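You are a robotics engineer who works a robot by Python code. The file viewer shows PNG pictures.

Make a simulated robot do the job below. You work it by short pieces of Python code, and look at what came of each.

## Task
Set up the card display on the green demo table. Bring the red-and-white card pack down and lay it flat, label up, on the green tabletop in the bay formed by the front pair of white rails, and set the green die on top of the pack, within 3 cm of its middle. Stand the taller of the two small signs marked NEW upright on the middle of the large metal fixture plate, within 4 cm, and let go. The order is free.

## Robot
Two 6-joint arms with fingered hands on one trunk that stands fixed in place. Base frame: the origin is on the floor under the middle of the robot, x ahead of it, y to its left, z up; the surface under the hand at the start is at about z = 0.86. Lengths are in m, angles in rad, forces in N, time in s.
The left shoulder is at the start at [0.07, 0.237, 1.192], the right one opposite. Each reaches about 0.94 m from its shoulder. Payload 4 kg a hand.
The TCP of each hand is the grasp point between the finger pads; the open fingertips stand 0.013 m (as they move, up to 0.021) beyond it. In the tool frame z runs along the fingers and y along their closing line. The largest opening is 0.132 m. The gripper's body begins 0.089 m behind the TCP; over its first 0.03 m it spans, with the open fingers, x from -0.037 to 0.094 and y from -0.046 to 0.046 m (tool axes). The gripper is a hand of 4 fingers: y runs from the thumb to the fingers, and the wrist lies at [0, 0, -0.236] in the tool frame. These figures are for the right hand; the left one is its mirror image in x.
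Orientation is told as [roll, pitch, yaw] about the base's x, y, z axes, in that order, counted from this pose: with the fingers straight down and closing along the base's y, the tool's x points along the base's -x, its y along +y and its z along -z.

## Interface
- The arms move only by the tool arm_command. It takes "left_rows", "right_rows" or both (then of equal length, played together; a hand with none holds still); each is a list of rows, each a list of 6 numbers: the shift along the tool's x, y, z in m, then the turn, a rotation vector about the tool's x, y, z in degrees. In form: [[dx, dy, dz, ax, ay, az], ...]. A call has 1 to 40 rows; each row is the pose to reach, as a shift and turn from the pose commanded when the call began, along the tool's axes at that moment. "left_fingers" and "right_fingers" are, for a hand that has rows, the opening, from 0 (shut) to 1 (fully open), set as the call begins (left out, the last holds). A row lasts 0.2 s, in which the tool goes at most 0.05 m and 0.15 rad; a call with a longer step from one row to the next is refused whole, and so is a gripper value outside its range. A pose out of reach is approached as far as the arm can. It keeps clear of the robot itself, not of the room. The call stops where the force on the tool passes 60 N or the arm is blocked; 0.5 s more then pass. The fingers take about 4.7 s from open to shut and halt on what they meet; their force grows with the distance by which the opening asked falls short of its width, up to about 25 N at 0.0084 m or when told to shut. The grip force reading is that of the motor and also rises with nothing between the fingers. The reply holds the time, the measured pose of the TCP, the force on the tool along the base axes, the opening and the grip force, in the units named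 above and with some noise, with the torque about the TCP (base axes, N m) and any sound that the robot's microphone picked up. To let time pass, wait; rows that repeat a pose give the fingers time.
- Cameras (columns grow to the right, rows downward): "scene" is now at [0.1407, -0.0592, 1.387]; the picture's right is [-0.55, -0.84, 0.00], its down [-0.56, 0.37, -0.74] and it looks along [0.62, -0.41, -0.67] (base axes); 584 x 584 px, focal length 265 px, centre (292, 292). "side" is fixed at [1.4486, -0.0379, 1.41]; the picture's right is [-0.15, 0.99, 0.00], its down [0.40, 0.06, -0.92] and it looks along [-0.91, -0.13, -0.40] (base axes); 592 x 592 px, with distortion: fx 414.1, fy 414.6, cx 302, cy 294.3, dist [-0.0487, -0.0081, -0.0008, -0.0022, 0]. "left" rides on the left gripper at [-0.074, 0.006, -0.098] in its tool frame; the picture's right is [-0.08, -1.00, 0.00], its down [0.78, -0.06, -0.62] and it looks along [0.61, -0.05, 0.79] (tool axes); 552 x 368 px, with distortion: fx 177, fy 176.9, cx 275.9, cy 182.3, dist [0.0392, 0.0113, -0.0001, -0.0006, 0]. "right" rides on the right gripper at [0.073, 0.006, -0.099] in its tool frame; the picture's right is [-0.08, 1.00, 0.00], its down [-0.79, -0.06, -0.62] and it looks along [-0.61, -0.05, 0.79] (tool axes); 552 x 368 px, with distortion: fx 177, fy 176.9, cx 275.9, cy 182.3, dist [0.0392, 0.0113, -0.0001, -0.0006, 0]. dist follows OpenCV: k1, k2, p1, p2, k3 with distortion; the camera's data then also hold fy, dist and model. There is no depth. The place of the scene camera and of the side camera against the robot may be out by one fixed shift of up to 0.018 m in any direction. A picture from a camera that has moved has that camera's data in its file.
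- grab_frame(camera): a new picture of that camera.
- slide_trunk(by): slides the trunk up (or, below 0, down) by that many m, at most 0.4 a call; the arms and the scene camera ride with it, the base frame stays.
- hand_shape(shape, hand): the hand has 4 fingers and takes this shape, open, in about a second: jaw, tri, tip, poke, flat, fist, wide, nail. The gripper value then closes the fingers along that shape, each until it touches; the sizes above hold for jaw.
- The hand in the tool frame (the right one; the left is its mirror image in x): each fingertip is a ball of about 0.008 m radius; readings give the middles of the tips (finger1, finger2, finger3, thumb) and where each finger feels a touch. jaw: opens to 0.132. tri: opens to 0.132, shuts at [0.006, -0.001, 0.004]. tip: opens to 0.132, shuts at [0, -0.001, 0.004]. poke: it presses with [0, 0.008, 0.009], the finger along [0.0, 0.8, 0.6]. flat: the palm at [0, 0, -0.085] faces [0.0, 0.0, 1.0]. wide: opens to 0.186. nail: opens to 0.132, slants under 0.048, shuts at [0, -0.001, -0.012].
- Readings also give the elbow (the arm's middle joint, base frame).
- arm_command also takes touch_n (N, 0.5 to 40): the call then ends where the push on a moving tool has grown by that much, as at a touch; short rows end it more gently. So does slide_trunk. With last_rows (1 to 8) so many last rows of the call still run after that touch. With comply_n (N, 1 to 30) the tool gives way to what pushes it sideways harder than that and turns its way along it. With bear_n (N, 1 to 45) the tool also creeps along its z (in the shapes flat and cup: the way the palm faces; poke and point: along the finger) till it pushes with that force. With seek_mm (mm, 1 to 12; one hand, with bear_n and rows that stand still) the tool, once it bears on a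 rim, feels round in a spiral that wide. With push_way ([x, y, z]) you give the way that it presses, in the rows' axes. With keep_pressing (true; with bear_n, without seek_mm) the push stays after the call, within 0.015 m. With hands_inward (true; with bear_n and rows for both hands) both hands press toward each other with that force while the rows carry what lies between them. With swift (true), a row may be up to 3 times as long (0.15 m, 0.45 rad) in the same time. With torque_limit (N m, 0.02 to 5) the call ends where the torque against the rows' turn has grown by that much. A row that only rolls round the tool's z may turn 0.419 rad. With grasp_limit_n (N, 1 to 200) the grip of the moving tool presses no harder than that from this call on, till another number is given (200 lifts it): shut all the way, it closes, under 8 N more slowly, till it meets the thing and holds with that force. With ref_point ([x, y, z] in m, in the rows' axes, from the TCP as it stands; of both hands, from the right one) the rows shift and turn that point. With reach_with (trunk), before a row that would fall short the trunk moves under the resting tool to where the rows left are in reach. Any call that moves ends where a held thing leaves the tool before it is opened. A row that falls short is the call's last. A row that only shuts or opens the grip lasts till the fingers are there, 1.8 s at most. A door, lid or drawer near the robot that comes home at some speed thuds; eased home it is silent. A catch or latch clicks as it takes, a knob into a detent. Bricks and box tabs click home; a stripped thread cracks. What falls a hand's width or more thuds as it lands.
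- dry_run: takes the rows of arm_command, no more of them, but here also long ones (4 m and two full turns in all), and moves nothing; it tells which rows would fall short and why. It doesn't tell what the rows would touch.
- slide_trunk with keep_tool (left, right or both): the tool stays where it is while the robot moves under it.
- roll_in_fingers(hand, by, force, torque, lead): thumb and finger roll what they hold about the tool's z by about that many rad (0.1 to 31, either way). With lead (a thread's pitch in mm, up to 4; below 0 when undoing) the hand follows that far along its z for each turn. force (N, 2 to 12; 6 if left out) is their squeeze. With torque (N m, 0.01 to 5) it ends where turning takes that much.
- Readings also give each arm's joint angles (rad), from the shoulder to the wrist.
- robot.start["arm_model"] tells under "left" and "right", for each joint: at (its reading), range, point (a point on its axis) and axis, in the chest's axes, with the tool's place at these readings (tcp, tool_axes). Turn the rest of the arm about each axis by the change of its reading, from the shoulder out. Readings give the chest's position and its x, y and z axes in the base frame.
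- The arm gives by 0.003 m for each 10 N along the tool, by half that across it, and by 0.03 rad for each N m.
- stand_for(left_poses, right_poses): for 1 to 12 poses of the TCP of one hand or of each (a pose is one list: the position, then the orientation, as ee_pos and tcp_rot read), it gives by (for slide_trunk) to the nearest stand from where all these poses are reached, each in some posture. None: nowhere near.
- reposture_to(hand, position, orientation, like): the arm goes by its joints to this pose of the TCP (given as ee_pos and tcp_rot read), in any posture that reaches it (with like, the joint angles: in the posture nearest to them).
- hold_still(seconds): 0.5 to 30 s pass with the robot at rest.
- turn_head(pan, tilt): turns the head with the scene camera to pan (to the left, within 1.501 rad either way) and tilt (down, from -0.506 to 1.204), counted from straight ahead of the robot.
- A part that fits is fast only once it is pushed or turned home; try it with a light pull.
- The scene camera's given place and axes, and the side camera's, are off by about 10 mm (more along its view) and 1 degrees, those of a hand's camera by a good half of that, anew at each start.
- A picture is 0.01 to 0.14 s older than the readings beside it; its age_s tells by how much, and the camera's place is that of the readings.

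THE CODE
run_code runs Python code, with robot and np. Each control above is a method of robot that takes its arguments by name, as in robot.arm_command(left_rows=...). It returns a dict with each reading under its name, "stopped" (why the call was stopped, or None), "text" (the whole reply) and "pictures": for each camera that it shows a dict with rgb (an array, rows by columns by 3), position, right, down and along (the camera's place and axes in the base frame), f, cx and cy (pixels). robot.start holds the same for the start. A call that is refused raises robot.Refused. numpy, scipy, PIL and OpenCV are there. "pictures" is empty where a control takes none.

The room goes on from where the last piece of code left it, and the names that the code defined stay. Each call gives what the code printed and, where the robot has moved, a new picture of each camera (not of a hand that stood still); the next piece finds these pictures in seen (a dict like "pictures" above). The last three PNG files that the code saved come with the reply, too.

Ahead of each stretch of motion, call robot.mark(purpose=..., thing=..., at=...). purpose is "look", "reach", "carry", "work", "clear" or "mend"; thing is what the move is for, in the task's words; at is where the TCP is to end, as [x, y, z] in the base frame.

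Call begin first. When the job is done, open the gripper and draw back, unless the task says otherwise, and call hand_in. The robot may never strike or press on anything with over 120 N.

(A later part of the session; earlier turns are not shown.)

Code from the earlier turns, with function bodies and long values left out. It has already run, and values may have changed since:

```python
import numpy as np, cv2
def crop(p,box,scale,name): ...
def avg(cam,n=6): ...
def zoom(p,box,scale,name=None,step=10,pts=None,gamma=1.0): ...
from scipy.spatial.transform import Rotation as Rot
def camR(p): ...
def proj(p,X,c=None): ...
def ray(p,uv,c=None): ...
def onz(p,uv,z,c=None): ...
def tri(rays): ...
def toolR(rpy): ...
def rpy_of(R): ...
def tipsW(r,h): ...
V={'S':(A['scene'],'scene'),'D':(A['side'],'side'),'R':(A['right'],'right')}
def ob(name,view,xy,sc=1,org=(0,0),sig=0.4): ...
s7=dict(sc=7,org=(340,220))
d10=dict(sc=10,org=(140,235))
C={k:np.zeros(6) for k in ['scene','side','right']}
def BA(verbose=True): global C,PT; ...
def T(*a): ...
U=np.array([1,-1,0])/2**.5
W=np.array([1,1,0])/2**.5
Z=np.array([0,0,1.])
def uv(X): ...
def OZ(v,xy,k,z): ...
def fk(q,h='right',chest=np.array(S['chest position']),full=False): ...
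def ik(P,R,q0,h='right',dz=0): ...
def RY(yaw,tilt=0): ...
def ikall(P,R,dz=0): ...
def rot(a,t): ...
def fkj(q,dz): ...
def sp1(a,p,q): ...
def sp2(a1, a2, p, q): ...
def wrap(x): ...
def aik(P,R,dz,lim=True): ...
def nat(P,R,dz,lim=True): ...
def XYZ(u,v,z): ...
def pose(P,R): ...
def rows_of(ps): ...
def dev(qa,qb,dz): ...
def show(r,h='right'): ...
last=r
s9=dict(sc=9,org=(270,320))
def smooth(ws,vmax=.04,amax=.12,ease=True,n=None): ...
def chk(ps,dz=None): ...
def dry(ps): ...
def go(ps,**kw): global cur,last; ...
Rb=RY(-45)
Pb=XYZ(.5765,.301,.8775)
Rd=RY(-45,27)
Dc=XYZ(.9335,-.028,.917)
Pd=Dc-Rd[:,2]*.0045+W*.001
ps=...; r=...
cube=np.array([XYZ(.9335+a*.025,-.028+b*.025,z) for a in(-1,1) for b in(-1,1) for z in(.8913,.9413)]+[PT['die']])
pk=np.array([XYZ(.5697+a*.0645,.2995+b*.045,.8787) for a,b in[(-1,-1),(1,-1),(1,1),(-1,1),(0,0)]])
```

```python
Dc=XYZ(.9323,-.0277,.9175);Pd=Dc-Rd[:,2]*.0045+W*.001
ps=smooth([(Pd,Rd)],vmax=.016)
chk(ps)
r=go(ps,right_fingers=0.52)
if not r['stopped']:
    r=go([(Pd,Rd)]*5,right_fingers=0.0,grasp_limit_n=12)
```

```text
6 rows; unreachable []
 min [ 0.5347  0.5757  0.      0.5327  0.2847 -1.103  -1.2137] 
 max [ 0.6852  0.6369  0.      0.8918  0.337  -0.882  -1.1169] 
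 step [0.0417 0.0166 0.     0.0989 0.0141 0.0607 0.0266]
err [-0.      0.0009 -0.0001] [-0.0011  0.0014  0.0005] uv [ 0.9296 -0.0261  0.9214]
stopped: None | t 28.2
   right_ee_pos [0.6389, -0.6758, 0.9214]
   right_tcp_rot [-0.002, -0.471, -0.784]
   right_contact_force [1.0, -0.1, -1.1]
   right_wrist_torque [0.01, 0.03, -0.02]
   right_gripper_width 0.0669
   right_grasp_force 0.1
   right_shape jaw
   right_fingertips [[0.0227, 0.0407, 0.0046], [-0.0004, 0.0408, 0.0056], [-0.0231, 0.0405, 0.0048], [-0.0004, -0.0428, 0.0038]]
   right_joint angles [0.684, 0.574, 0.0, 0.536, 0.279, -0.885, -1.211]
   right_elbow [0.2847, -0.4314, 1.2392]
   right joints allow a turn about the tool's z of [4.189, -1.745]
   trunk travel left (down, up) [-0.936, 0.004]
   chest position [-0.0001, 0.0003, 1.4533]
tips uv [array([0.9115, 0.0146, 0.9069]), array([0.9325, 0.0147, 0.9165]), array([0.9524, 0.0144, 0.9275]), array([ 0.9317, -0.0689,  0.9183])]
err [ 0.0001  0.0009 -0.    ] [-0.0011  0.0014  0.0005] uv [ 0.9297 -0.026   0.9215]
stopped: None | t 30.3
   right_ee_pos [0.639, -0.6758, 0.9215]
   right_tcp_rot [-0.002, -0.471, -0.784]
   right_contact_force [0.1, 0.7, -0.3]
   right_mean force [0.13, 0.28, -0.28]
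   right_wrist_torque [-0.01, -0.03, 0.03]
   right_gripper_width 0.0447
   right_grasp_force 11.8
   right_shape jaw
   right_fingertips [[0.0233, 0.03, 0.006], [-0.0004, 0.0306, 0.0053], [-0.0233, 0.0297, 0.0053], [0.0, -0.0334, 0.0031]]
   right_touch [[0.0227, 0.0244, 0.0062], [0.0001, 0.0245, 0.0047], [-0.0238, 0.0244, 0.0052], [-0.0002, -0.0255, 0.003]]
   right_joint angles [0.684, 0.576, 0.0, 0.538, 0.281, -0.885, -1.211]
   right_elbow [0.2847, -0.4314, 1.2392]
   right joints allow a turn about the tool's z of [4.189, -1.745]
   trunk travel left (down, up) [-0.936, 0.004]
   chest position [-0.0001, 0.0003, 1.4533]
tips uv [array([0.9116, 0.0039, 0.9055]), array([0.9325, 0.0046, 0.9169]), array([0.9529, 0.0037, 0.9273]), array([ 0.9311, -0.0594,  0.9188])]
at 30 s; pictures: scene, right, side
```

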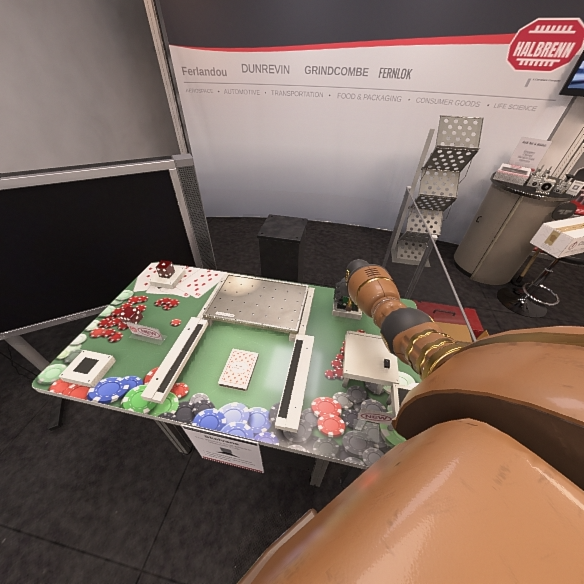

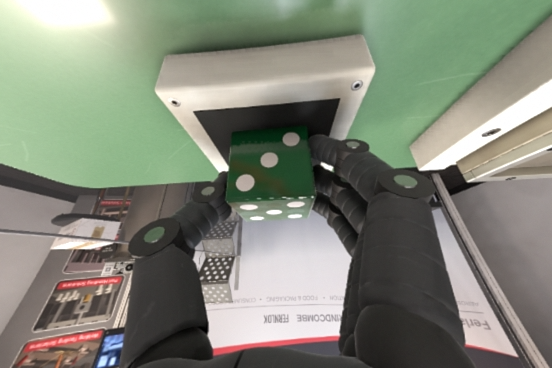

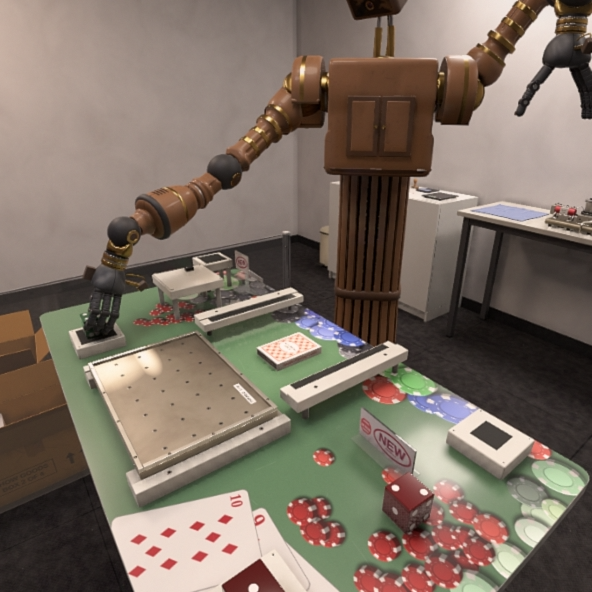

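```python
Dt=XYZ(.570,.2995,.9175-.0128)
def dieplan(yw):
    R=RY(yw,27);P=Dt+R@(Rd.T@(Pd-Dc))
    return P,R,smooth([(Pd+Z*.04-U*.004,Rd),(XYZ(.85,.06,.995),RY(-45+(yw+45)*.25,27)),(XYZ(.66,.23,.99),RY(-45+(yw+45)*.8,27)),(P+Z*.04,R),(P+Z*.007,R)],vmax=.036)
for yw in (-45,-30,-15,0):
    P,R,ps=dieplan(yw);print(yw);chk(ps);dry(ps+[(P-Z*.004,R)])
```

```text
-45
19 rows; unreachable []
 min [ 0.2811 -0.2908  0.      0.6193 -0.6259 -1.5378 -1.1937] 
 max [ 0.649   0.6165  0.      1.5446  0.316  -0.9361 -0.6992] 
 step [0.0615 0.085  0.     0.1759 0.0852 0.112  0.0705]
right hand would fall short: row 16, 17, 18, 19, 20 (row 16: the arm would meet the robot's body; short by 0.034 m and 0.0 rad; no clear posture reaches the last pose from here; it does with the tool turned by [0.192, 0.192, 0.0] rad about the base axes; with reach_with the robot looks for a place from which the rows are in reach)
right fingertips at the last pose, as now bent (base frame): [[0.623, -0.155, 0.888], [0.637, -0.17, 0.9], [0.651, -0.184, 0.91], [0.592, -0.214, 0.901]]
-30
19 rows; unreachable []
 min [ 0.2231 -0.255   0.      0.6193 -0.4914 -1.4969 -1.1937] 
 max [ 0.649   0.6207  0.      1.6056  0.3228 -0.9361 -0.9682] 
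 step [0.0656 0.0856 0.     0.1785 0.0808 0.1072 0.0504]
right hand would fall short: row 16, 17, 18, 19, 20 (row 16: the arm would meet the robot's body; short by 0.018 m and 0.0 rad; no clear posture reaches the last pose from here; it does with the tool turned by [0.122, 0.227, 0.0] rad about the base axes; with reach_with the robot looks for a place from which the rows are in reach)
right fingertips at the last pose, as now bent (base frame): [[0.613, -0.155, 0.888], [0.631, -0.165, 0.9], [0.648, -0.175, 0.91], [0.599, -0.219, 0.901]]
-15
19 rows; unreachable []
 min [ 0.1873 -0.1983  0.      0.6193 -0.3189 -1.4633 -1.3118] 
 max [ 0.649   0.6248  0.      1.6494  0.3373 -0.936  -1.0647] 
 step [0.0694 0.0851 0.     0.1807 0.0742 0.1025 0.0388]
right hand would fall short: row 17, 18, 19, 20 (row 17: the arm would meet the robot's body; short by 0.022 m and 0.017 rad; no clear posture reaches the last pose from here; it does with the tool turned by [0.07, 0.244, 0.0] rad about the base axes; with reach_with the robot looks for a place from which the rows are in reach)
right fingertips at the last pose, as now bent (base frame): [[0.604, -0.156, 0.888], [0.623, -0.162, 0.9], [0.643, -0.167, 0.91], [0.606, -0.222, 0.901]]
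0
19 rows; unreachable []
 min [ 0.1741 -0.1266  0.      0.6192 -0.126  -1.4404 -1.5753] 
 max [ 0.649   0.6289  0.      1.6709  0.3519 -0.936  -1.1316] 
 step [0.073  0.0823 0.     0.1825 0.0652 0.0979 0.0559]
every row is in reach
right fingertips at the last pose, as now bent (base frame): [[0.595, -0.16, 0.889], [0.615, -0.16, 0.9], [0.636, -0.16, 0.91], [0.615, -0.223, 0.901]]
at 30 s; pictures: scene, side
```

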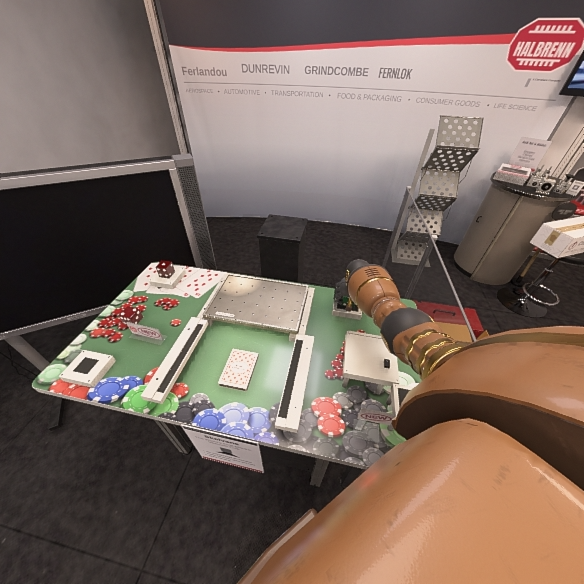

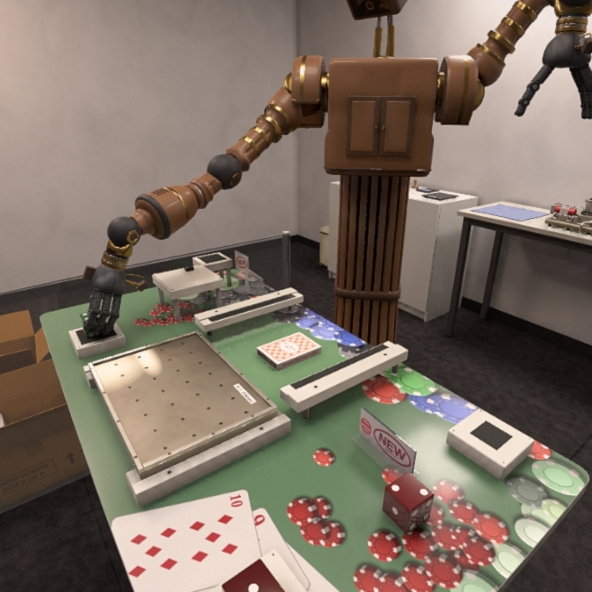

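```python
Pe,Re,ps=dieplan(10);dry(ps)
robot.mark(purpose='carry',thing='green die',at=[float(x) for x in Pe])
r=go(ps)
V['D5']=(avg('side',3),'side')
zoom(V['D5'][0],(240,290,340,385),9,'b.png',pts=proj(V['D5'][0],pk,C['side']))
```

```text
every row is in reach
right fingertips at the last pose, as now bent (base frame): [[0.59, -0.164, 0.899], [0.61, -0.161, 0.911], [0.63, -0.157, 0.921], [0.62, -0.223, 0.912]]
err [-0.0002 -0.0003 -0.001 ] [-0.      0.0002 -0.0025] uv [0.568  0.298  0.9147]
stopped: None | t 34.6
   right_ee_pos [0.6124, -0.1909, 0.9147]
   right_tcp_rot [0.0, -0.471, 0.172]
   right_contact_force [0.2, 0.0, -1.9]
   right_wrist_torque [0.0, 0.02, 0.02]
   right_gripper_width 0.0446
   right_grasp_force 11.3
   right_shape jaw
   right_fingertips [[0.0233, 0.03, 0.006], [-0.0004, 0.0306, 0.0053], [-0.0233, 0.0297, 0.0053], [0.0, -0.0334, 0.0031]]
   right_touch [[0.0227, 0.0236, 0.0058], [0.0004, 0.0241, 0.0058], [-0.0222, 0.0246, 0.0046], [-0.0002, -0.0256, 0.0043]]
   right_joint angles [0.178, -0.068, 0.0, 1.539, 0.012, -1.253, -1.747]
   right_elbow [0.1615, -0.2116, 1.1065]
   right joints allow a turn about the tool's z of [4.712, -1.222]
   trunk travel left (down, up) [-0.936, 0.004]
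   chest position [-0.0, 0.0004, 1.4533]
tips uv [array([0.5331, 0.3006, 0.8988]), array([0.5446, 0.3179, 0.9102]), array([0.5571, 0.3341, 0.9206]), array([0.5961, 0.28  , 0.9119])]
at 35 s; pictures: scene, right, side, b.png
```

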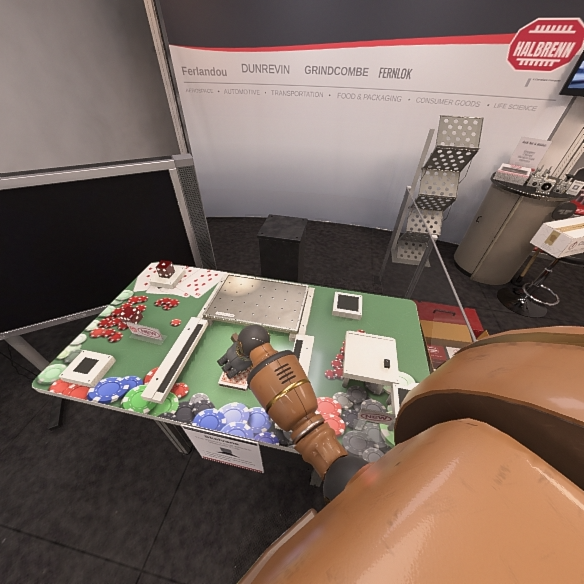

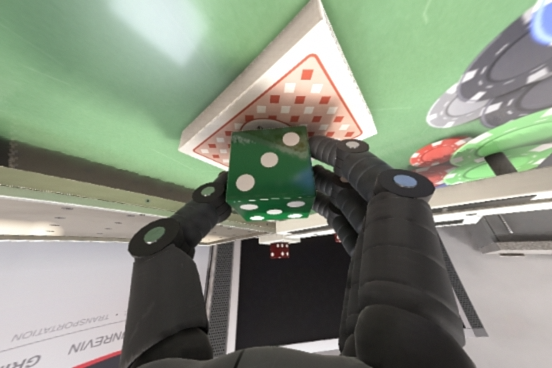

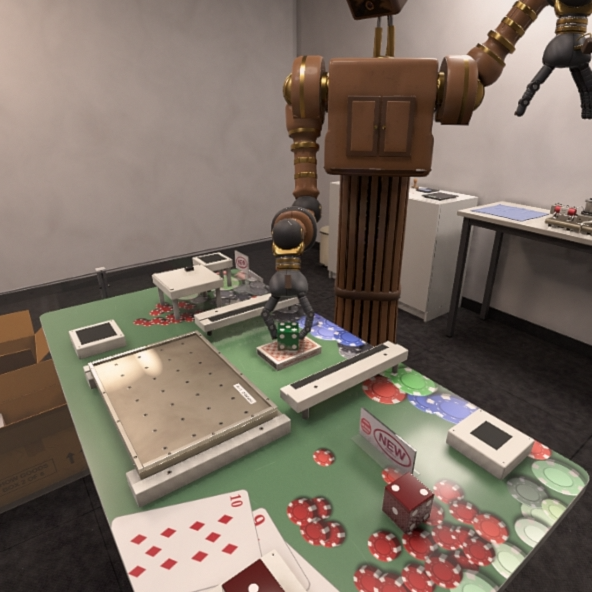

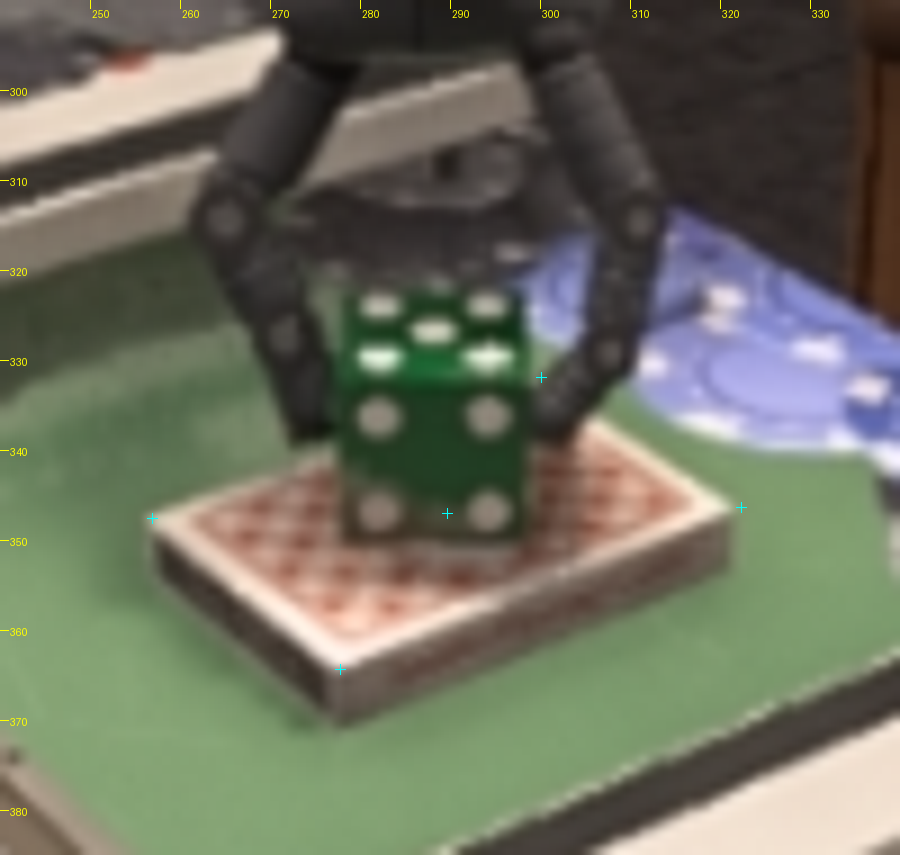

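```python
Pe=Pe+np.array([0,.0015,0])
ps=[(Pe+Z*z,Re) for z in (.004,.002,.0005,-.001,-.0025,-.004,-.0055)]
r=go(ps,touch_n=2.5)
```

```text
err [ 0.0004 -0.001   0.0072] [-0.      0.0002 -0.0025] uv [0.5679 0.299  0.9104]
stopped: stopped in row 5 (right hand): the force on the tool changed by as much as was asked; the commanded pose now lies on the row's line, as far along as the tool got | t 36.0
   right_ee_pos [0.613, -0.1901, 0.9104]
   right_tcp_rot [0.0, -0.471, 0.172]
   right_contact_force [0.1, -0.5, -1.4]
   right_wrist_torque [-0.01, 0.02, -0.01]
   right_gripper_width 0.0446
   right_grasp_force 12.1
   right_shape jaw
   right_fingertips [[0.0233, 0.03, 0.006], [-0.0004, 0.0306, 0.0053], [-0.0233, 0.0297, 0.0053], [0.0, -0.0334, 0.0031]]
   right_touch [[0.0229, 0.0237, 0.0062], [0.0, 0.0244, 0.005], [-0.0225, 0.0241, 0.0049], [0.0, -0.0256, 0.0045]]
   right_joint angles [0.178, -0.072, 0.0, 1.525, 0.01, -1.239, -1.747]
   right_elbow [0.1634, -0.2121, 1.1065]
   right joints allow a turn about the tool's z of [4.712, -1.222]
   trunk travel left (down, up) [-0.936, 0.004]
   chest position [0.0002, 0.0004, 1.4533]
   stopped in row 5 (right hand) the force on the tool changed by as much as was asked; the commanded pose now lies on the row's line, as far along as the tool got
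tips uv [array([0.533 , 0.3016, 0.8945]), array([0.5444, 0.3189, 0.9059]), array([0.5569, 0.3351, 0.9163]), array([0.596 , 0.281 , 0.9076])]
at 36 s; pictures: scene, right, side
```

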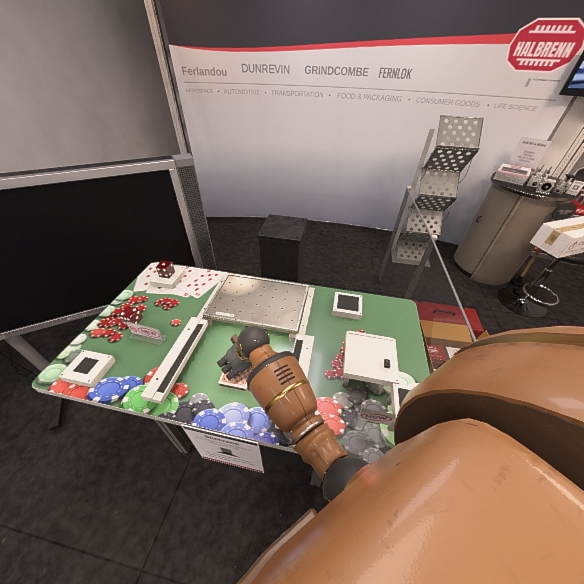

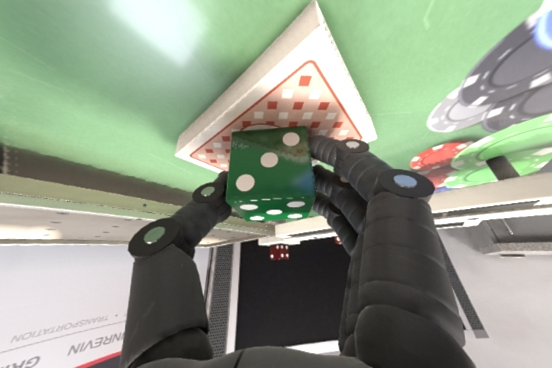

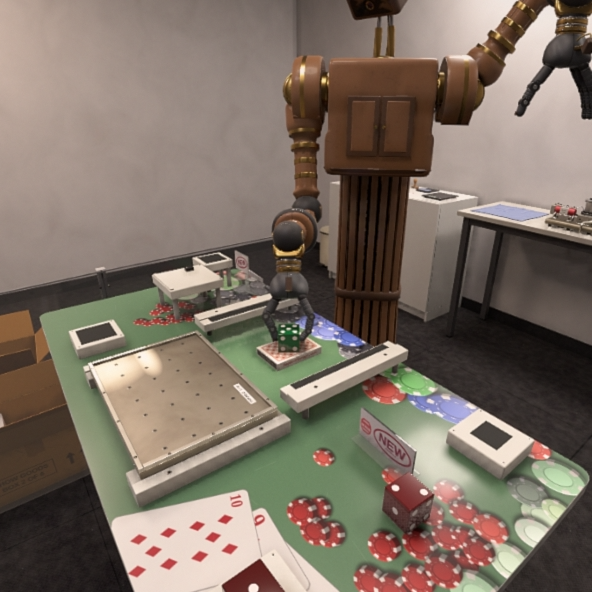

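```python
sL=T(('S',(357,866),s7),('D',(1085,213),d10),('S2',(820,793),s9));sR=T(('S',(686,925),s7),('D',(947,149),d10),('S2',(1125,848),s9))
print(uv(sL[0]),uv(sR[0]),sL[1],sR[1])
for t in (8,12,15,17,19):
    print('tilt',t)
    for z in (1.06,1.03,1.0,.985,.97):
        o=[]
        for v in (-.11,-.10,-.09,-.07,-.05,-.03):
            q=nat(XYZ(.465,v,z),RY(-134,t),.262,False); o.append('   ----   ' if q is None else '%.2f/%.2f'%(q[1],q[5]))
        print('  ',z,o)
for yw in (-120,-100,-80,-60,-40):
    print('yaw',yw)
    for u in (.465,.5):
        o=[]
        for v in (-.10,-.07,-.04,0,.05,.1,.15):
            q=nat(XYZ(u,v,1.06),RY(yw,17),.262,False); o.append('   ----   ' if q is None else '%.2f/%.2f/%.2f'%(q[1],q[3],q[5]))
        print('  ',u,o)
zoom(V['D4'][0],(215,240,295,315),12,'a.png',gamma=.7)
zoom(V['S4'][0],(335,390,405,450),14,'b.png',gamma=.9)
zoom(V['R'][0],(310,0,380,50),14,'c.png',gamma=.9)
```

```text
[ 0.4648 -0.0659  0.9888] [ 0.4669 -0.1474  0.9876] [0.0006 0.0001 0.0005] [0.0018 0.002  0.0009]
tilt 8
   1.06 ['   ----   ', '   ----   ', '   ----   ', '1.31/-1.57', '0.96/-1.90', '0.74/-2.08']
   1.03 ['   ----   ', '   ----   ', '   ----   ', '1.06/-1.71', '0.83/-1.91', '0.66/-2.04']
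   1.0 ['   ----   ', '1.26/-1.43', '1.11/-1.57', '0.89/-1.76', '0.73/-1.90', '0.59/-2.00']
   0.985 ['1.25/-1.39', '1.11/-1.51', '1.00/-1.61', '0.83/-1.76', '0.68/-1.88', '0.55/-1.97']
   0.97 ['1.11/-1.46', '1.01/-1.56', '0.92/-1.63', '0.77/-1.76', '0.64/-1.86', '0.52/-1.94']
tilt 12
   1.06 ['   ----   ', '   ----   ', '1.40/-1.55', '0.99/-1.93', '0.77/-2.12', '0.60/-2.24']
   1.03 ['   ----   ', '1.25/-1.59', '1.09/-1.75', '0.86/-1.95', '0.68/-2.08', '0.54/-2.18']
   1.0 ['1.13/-1.61', '1.01/-1.71', '0.91/-1.80', '0.74/-1.94', '0.60/-2.04', '0.48/-2.11']
   0.985 ['1.02/-1.65', '0.93/-1.74', '0.84/-1.81', '0.70/-1.92', '0.57/-2.01', '0.45/-2.07']
   0.97 ['0.93/-1.68', '0.85/-1.75', '0.78/-1.80', '0.65/-1.90', '0.53/-1.98', '0.43/-2.04']
tilt 15
   1.06 ['   ----   ', '1.29/-1.70', '1.09/-1.88', '0.84/-2.10', '0.65/-2.24', '0.50/-2.34']
   1.03 ['1.19/-1.70', '1.04/-1.83', '0.93/-1.93', '0.74/-2.08', '0.58/-2.19', '0.45/-2.26']
   1.0 ['0.97/-1.79', '0.88/-1.87', '0.80/-1.94', '0.65/-2.04', '0.52/-2.12', '0.41/-2.18']
   0.985 ['0.89/-1.80', '0.81/-1.87', '0.74/-1.93', '0.61/-2.02', '0.49/-2.09', '0.38/-2.14']
   0.97 ['0.83/-1.81', '0.76/-1.86', '0.69/-1.91', '0.57/-1.99', '0.46/-2.05', '0.36/-2.10']
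tilt 17
   1.06 ['1.32/-1.70', '1.11/-1.89', '0.97/-2.02', '0.75/-2.20', '0.58/-2.31', '0.44/-2.39']
   1.03 ['1.05/-1.85', '0.94/-1.95', '0.84/-2.03', '0.67/-2.16', '0.52/-2.25', '0.40/-2.30']
   1.0 ['0.89/-1.89', '0.80/-1.96', '0.73/-2.01', '0.59/-2.11', '0.47/-2.17', '0.36/-2.22']
   0.985 ['0.82/-1.89', '0.75/-1.95', '0.68/-2.00', '0.55/-2.08', '0.44/-2.13', '0.34/-2.17']
   0.97 ['0.76/-1.88', '0.70/-1.93', '0.63/-1.97', '0.52/-2.04', '0.42/-2.09', '0.32/-2.13']
tilt 19
   1.06 ['1.13/-1.90', '0.98/-2.03', '0.87/-2.13', '0.68/-2.28', '0.52/-2.37', '0.39/-2.43']
   1.03 ['0.95/-1.97', '0.85/-2.05', '0.76/-2.12', '0.60/-2.22', '0.47/-2.29', '0.35/-2.34']
   1.0 ['0.81/-1.97', '0.73/-2.03', '0.66/-2.08', '0.53/-2.16', '0.42/-2.21', '0.32/-2.25']
   0.985 ['0.75/-1.97', '0.68/-2.01', '0.62/-2.06', '0.50/-2.12', '0.40/-2.17', '0.30/-2.20']
   0.97 ['0.70/-1.95', '0.64/-1.99', '0.58/-2.03', '0.47/-2.09', '0.38/-2.13', '0.29/-2.16']
yaw -120
   0.465 ['1.10/2.45/-1.89', '0.73/2.42/-2.19', '0.47/2.38/-2.33', '0.22/2.31/-2.39', '-0.02/2.22/-2.36', '-0.18/2.10/-2.29', '-0.30/1.97/-2.23']
   0.5 ['1.18/2.36/-1.81', '0.82/2.33/-2.12', '0.58/2.29/-2.27', '0.33/2.23/-2.36', '0.11/2.14/-2.37', '-0.06/2.03/-2.32', '-0.18/1.90/-2.26']
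yaw -100
   0.465 ['1.21/2.51/-1.75', '0.75/2.48/-2.10', '0.46/2.44/-2.25', '0.18/2.38/-2.30', '-0.07/2.28/-2.25', '-0.25/2.17/-2.17', '-0.36/2.04/-2.11']
   0.5 ['1.39/2.43/-1.59', '0.87/2.40/-2.02', '0.59/2.36/-2.19', '0.32/2.30/-2.28', '0.07/2.21/-2.28', '-0.10/2.10/-2.22', '-0.23/1.97/-2.16']
yaw -80
   0.465 ['   ----   ', '0.88/2.54/-1.92', '0.53/2.50/-2.12', '0.21/2.44/-2.19', '-0.08/2.35/-2.15', '-0.28/2.24/-2.06', '-0.40/2.11/-1.99']
   0.5 ['   ----   ', '1.04/2.46/-1.81', '0.68/2.42/-2.05', '0.37/2.37/-2.18', '0.08/2.28/-2.19', '-0.12/2.17/-2.13', '-0.25/2.05/-2.06']
yaw -60
   0.465 ['   ----   ', '1.24/2.58/-1.59', '0.71/2.55/-1.92', '0.31/2.50/-2.08', '-0.03/2.41/-2.08', '-0.26/2.31/-2.00', '-0.41/2.19/-1.92']
   0.5 ['   ----   ', '   ----   ', '0.89/2.47/-1.82', '0.49/2.42/-2.04', '0.15/2.34/-2.10', '-0.08/2.24/-2.06', '-0.24/2.13/-1.99']
yaw -40
   0.465 ['   ----   ', '   ----   ', '1.07/2.58/-1.60', '0.52/2.53/-1.92', '0.11/2.46/-2.02', '-0.17/2.36/-1.98', '-0.36/2.25/-1.90']
   0.5 ['   ----   ', '   ----   ', '1.32/2.50/-1.42', '0.69/2.46/-1.84', '0.29/2.39/-2.01', '0.01/2.30/-2.02', '-0.18/2.19/-1.96']
at 36 s; pictures: a.png, b.png, c.png
```

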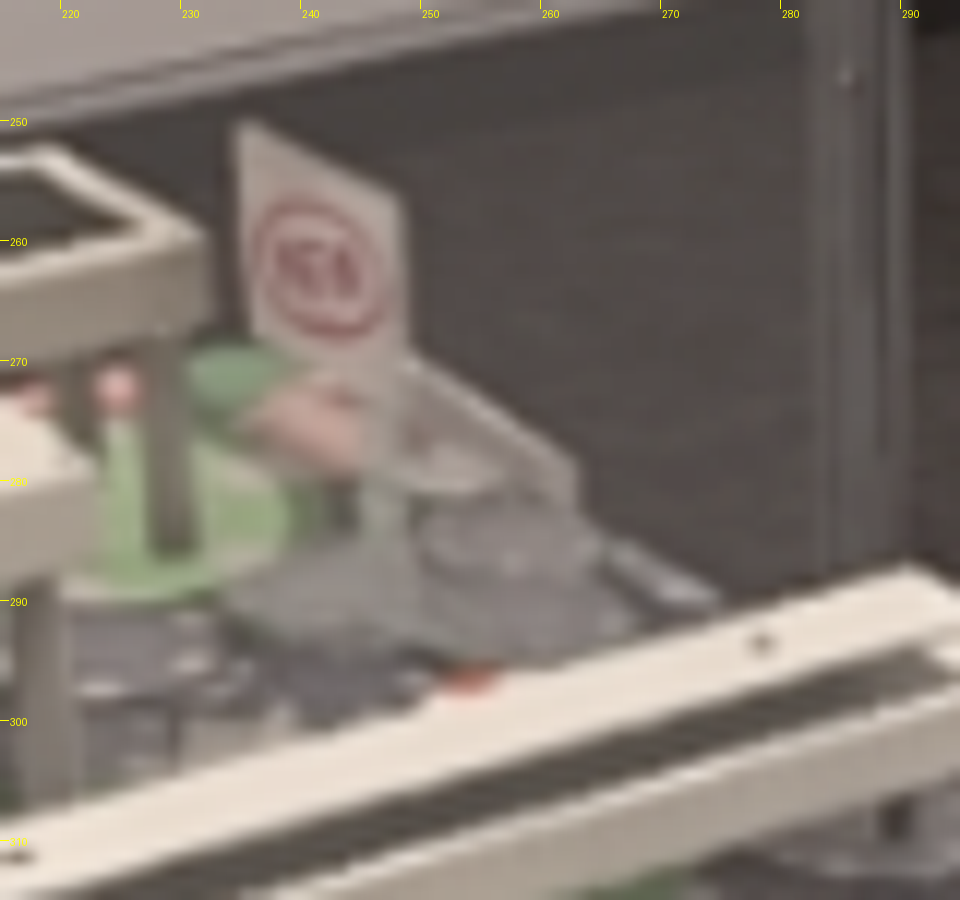

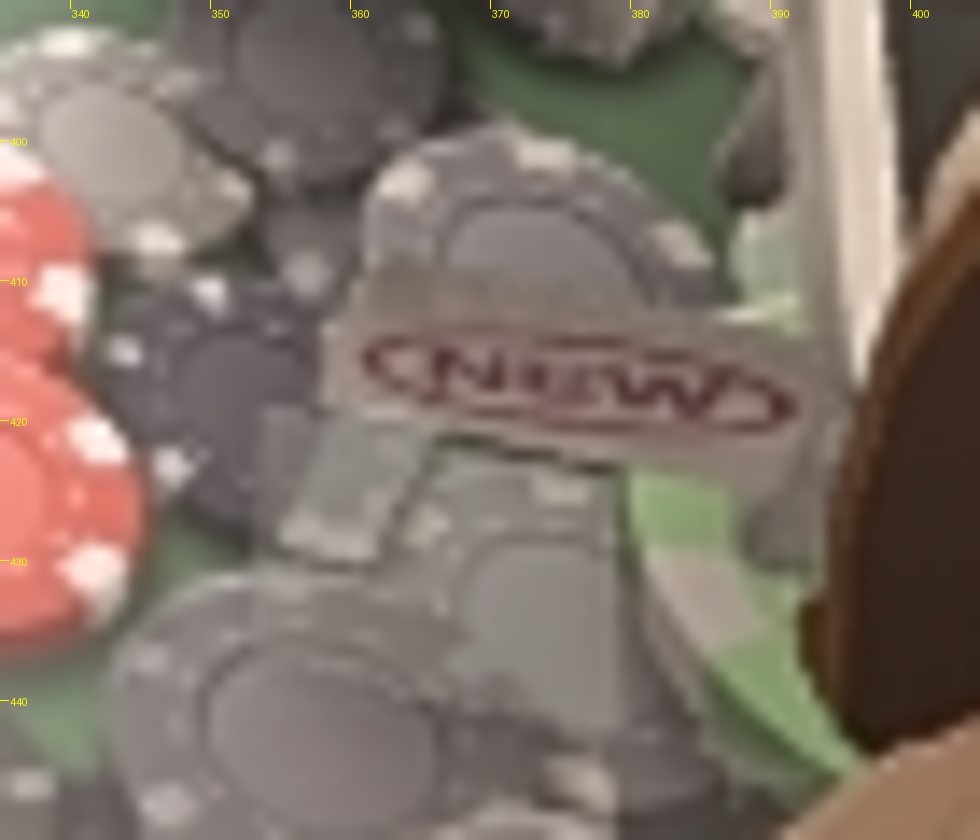

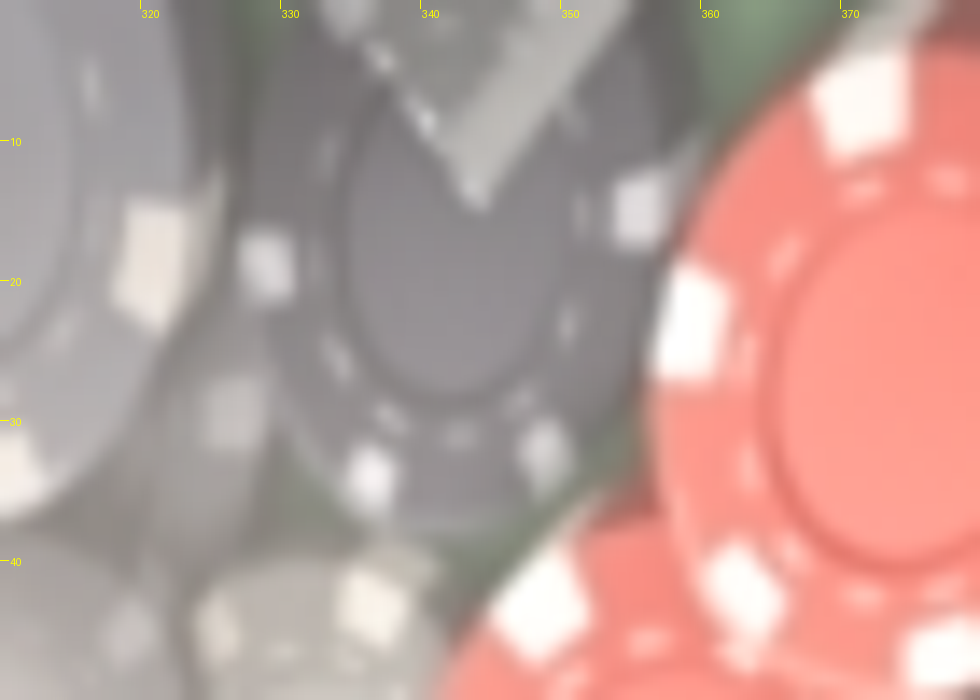

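```python
s14=dict(sc=14,org=(335,390));d12=dict(sc=12,org=(215,240))
print('foot',uv(T(('S4',(262,408),s14),('R',(478,210),dict(sc=14,org=(310,0))))[0]),[uv(OZ('S4',p,s14,.865)) for p in [(262,408),(618,475),(618,740),(280,552),(372,568)]],[uv(OZ('D4',p,d12,.865)) for p in [(218,595),(340,660)]])
Pe2=np.array([Pe[0],Pe[1]-.0006,.9096])
cur={'P':np.array([Pe[0],Pe[1]-.0006,.9107]),'R':Re}
Rs=RY(-133.5,17);Ps=XYZ(.4662,-.096,.972)
Ppre,Rpre=XYZ(.4662,-.085,1.025),RY(-133.5,13.5)
qa=nat(Pe2+Z*.06,Re,.262);qb=nat(Ppre,Rpre,.262);print(qa,qb,nat(Ps,Rs,.262))
for s in np.linspace(0,1,11):
    P,R=fkj(qa+(qb-qa)*s,.262)[:2];print(round(s,1),uv(P),uv(R[:,2]),uv(P+R@[.094,0,-.089]))
```

```text
foot [ 0.4898 -0.0689  0.8634] [array([ 0.4891, -0.0685,  0.865 ]), array([ 0.4904, -0.139 ,  0.865 ]), array([ 0.4406, -0.1369,  0.865 ]), array([ 0.4618, -0.0727,  0.865 ]), array([ 0.4625, -0.0906,  0.865 ])] [array([ 0.4952, -0.1253,  0.865 ]), array([ 0.4904, -0.0669,  0.865 ])]
[ 0.1976 -0.0804  0.      1.6718  0.0014 -1.4053 -1.748 ] [-0.4171  0.9209  0.      2.3456  0.7672 -1.8984  1.342 ] [-0.4168  0.6786  0.      2.2223  0.4874 -1.9504  1.1209]
0.0 [0.5674 0.299  0.9697] [ 0.2604  0.3719 -0.891 ] [0.4962 0.1973 1.0063]
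0.1 [0.5738 0.249  0.9603] [ 0.247   0.3297 -0.9112] [0.4825 0.1683 1.004 ]
0.2 [0.5756 0.2016 0.9558] [ 0.2305  0.2867 -0.9299] [0.4713 0.1459 1.0084]
0.3 [0.5732 0.1571 0.9554] [ 0.2107  0.2418 -0.9472] [0.4633 0.1286 1.0177]
0.4 [0.5668 0.1158 0.9586] [ 0.1874  0.1935 -0.963 ] [0.4587 0.1148 1.0298]
0.5 [0.5568 0.0774 0.9646] [ 0.1606  0.1404 -0.977 ] [0.457 0.103 1.043]
0.6 [0.5434 0.0416 0.973 ] [ 0.1309  0.0813 -0.988 ] [0.4574 0.0918 1.0558]
0.7 [0.5271 0.0081 0.9833] [ 0.0991  0.0149 -0.995 ] [0.4592 0.0797 1.0671]
0.8 [ 0.5084 -0.0239  0.9954] [ 0.0665 -0.0596 -0.996 ] [0.4613 0.0655 1.0763]
0.9 [ 0.4879 -0.0548  1.0093] [ 0.0348 -0.1425 -0.9892] [0.4628 0.0483 1.0835]
1.0 [ 0.4662 -0.085   1.0251] [ 0.0061 -0.2334 -0.9724] [0.4633 0.0271 1.0897]
at 36 s; pictures: none, as the robot has not moved
```

```python
robot.mark(purpose='clear',thing='green die',at=[float(x) for x in Pe2+Z*.055])
r=go([(Pe2,Re)]*3,right_fingers=0.52)
qa=nat(Pe2+Z*.095,Re,.262)
ws=[(Pe2+Z*.055,Re)]+[fkj(qa+(qb-qa)*s,.262)[:2] for s in np.linspace(0,1,9)[1:-1]]+[(Ppre,Rpre)]
ws=[(P,Rot.from_matrix(R).as_matrix()) for P,R in ws]
ps=smooth(ws,vmax=.035,amax=.14)
print([uv(P) for P,R in ws]);chk(ps)
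d=robot.dry_run(right_rows=rows_of(ps))['text'];print(d)
if r['right_gripper_width']>.062 and d.startswith('every row'):
    robot.mark(purpose='reach',thing='taller sign marked NEW',at=[float(x) for x in Ps])
    r=go(ps)
```

```text
err [-0.0004  0.     -0.001 ] [-0.      0.0002 -0.0025] uv [0.567  0.2988 0.9086]
stopped: None | t 37.1
   right_ee_pos [0.6122, -0.1897, 0.9086]
   right_tcp_rot [0.0, -0.471, 0.172]
   right_contact_force [0.2, 0.5, 0.7]
   right_mean force [0.33, 0.42, 0.48]
   right_wrist_torque [-0.01, -0.02, -0.01]
   right_gripper_width 0.0664
   right_grasp_force 0.0
   right_shape jaw
   right_fingertips [[0.0232, 0.0407, 0.0057], [0.0, 0.0409, 0.0055], [-0.023, 0.0407, 0.0051], [0.0008, -0.0429, 0.0038]]
   right_joint angles [0.176, -0.07, 0.0, 1.522, 0.012, -1.234, -1.747]
   right_elbow [0.1665, -0.2117, 1.1066]
   right joints allow a turn about the tool's z of [4.712, -1.222]
   trunk travel left (down, up) [-0.936, 0.004]
   chest position [-0.0001, 0.0004, 1.4533]
tips uv [array([0.5233, 0.3074, 0.893 ]), array([0.535 , 0.3243, 0.9037]), array([0.5469, 0.3408, 0.9145]), array([0.6027, 0.2749, 0.9049])]
[array([0.5674, 0.299 , 0.9646]), array([0.5729, 0.2388, 0.9886]), array([0.5721, 0.1818, 0.9797]), array([0.5653, 0.1289, 0.977 ]), array([0.5532, 0.0801, 0.9794]), array([0.5365, 0.035 , 0.9858]), array([ 0.5158, -0.007 ,  0.9957]), array([ 0.492 , -0.0467,  1.0087]), array([ 0.4662, -0.085 ,  1.025 ])]
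22 rows; unreachable []
 min [-0.4171 -0.0779  0.      1.5539 -0.0019 -1.8984 -1.7499] 
 max [ 0.1986  0.9209  0.      2.3456  0.7672 -1.2686  1.342 ] 
 step [0.0393 0.0659 0.     0.0685 0.0546 0.0854 0.1876]
every row is in reach
right fingertips at the last pose, as now bent (base frame): [[0.314, -0.402, 1.013], [0.298, -0.418, 1.018], [0.283, -0.435, 1.025], [0.238, -0.36, 1.02]]
err [-0.     -0.0008  0.0002] [-0.0031  0.0016  0.0022] uv [ 0.4668 -0.0856  1.0252]
stopped: None | t 41.9
   right_ee_pos [0.2695, -0.3906, 1.0252]
   right_tcp_rot [0.001, -0.239, -2.328]
   right_contact_force [0.3, 0.4, 0.6]
   right_wrist_torque [0.03, 0.03, 0.01]
   right_gripper_width 0.0679
   right_grasp_force 0.1
   right_shape jaw
   right_fingertips [[0.023, 0.0416, 0.0063], [0.0001, 0.0421, 0.0061], [-0.0231, 0.0417, 0.0054], [0.0008, -0.0429, 0.0038]]
   right_joint angles [-0.414, 0.916, 0.0, 2.347, 0.761, -1.908, 1.339]
   right_elbow [0.0095, -0.5193, 1.2455]
   right joints allow a turn about the tool's z of [1.571, -4.363]
   trunk travel left (down, up) [-0.936, 0.004]
   chest position [-0.0002, -0.0, 1.4533]
tips uv [array([ 0.5078, -0.0636,  1.0137]), array([ 0.5089, -0.0858,  1.0193]), array([ 0.5091, -0.1082,  1.0255]), array([ 0.4239, -0.087 ,  1.0213])]
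at 42 s; pictures: scene, right, side
```

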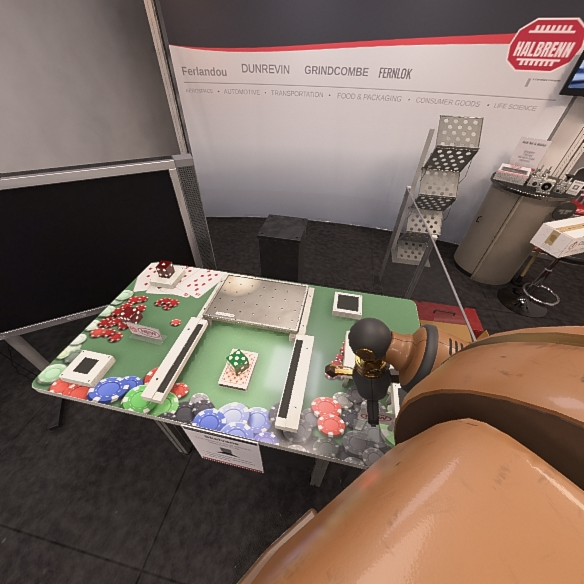

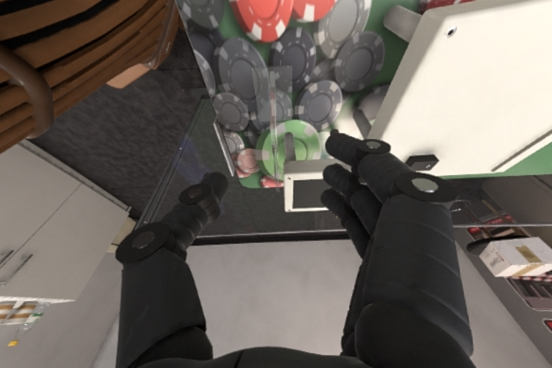

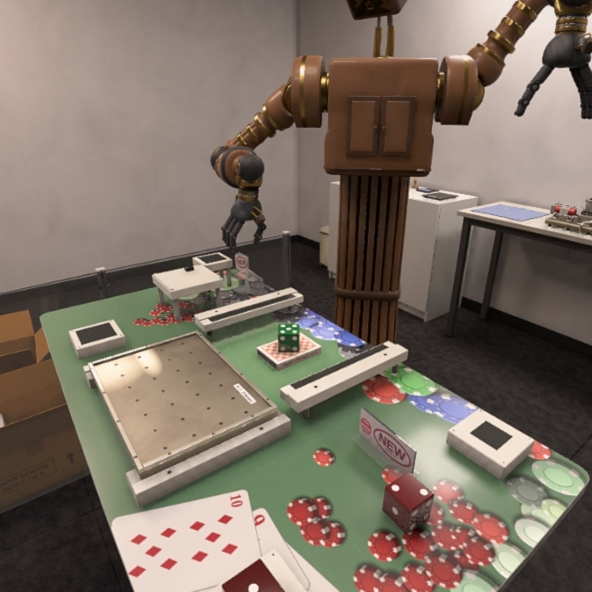

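```python
V['R6']=(avg('right',8),'right');V['D6']=(avg('side'),'side');V['S6']=(avg('scene'),'scene')
sg=np.array([sL[0],sR[0],XYZ(.4648,-.0659,.928),XYZ(.4648,-.068,.865),XYZ(.4898,-.0689,.864),XYZ(.4904,-.139,.865),XYZ(.4406,-.137,.865),XYZ(.44,-.069,.865),PT['st1'],PT['su1']])
zoom(V['R6'][0],(220,50,340,210),8,'a.png',pts=proj(V['R6'][0],sg,C['right']))
zoom(V['R6'][0],(220,50,340,210),8,'b.png')
zoom(V['D6'][0],(205,210,285,305),11,'c.png',pts=proj(V['D6'][0],np.vstack([sg[:8],tipsW(last,'right')]),C['side']),gamma=.7)
print(proj(V['R6'][0],sg,C['right']))
```

```text
[[270.1275 128.512 ]
 [278.5596 190.7958]
 [270.1237  90.1722]
 [270.2682  66.4858]
 [291.5875  65.2754]
 [291.6349 119.999 ]
 [258.2772 121.0504]
 [249.3938  69.0633]
 [451.7877  29.9171]
 [354.9369 174.1741]]
at 42 s; pictures: a.png, b.png, c.png
```

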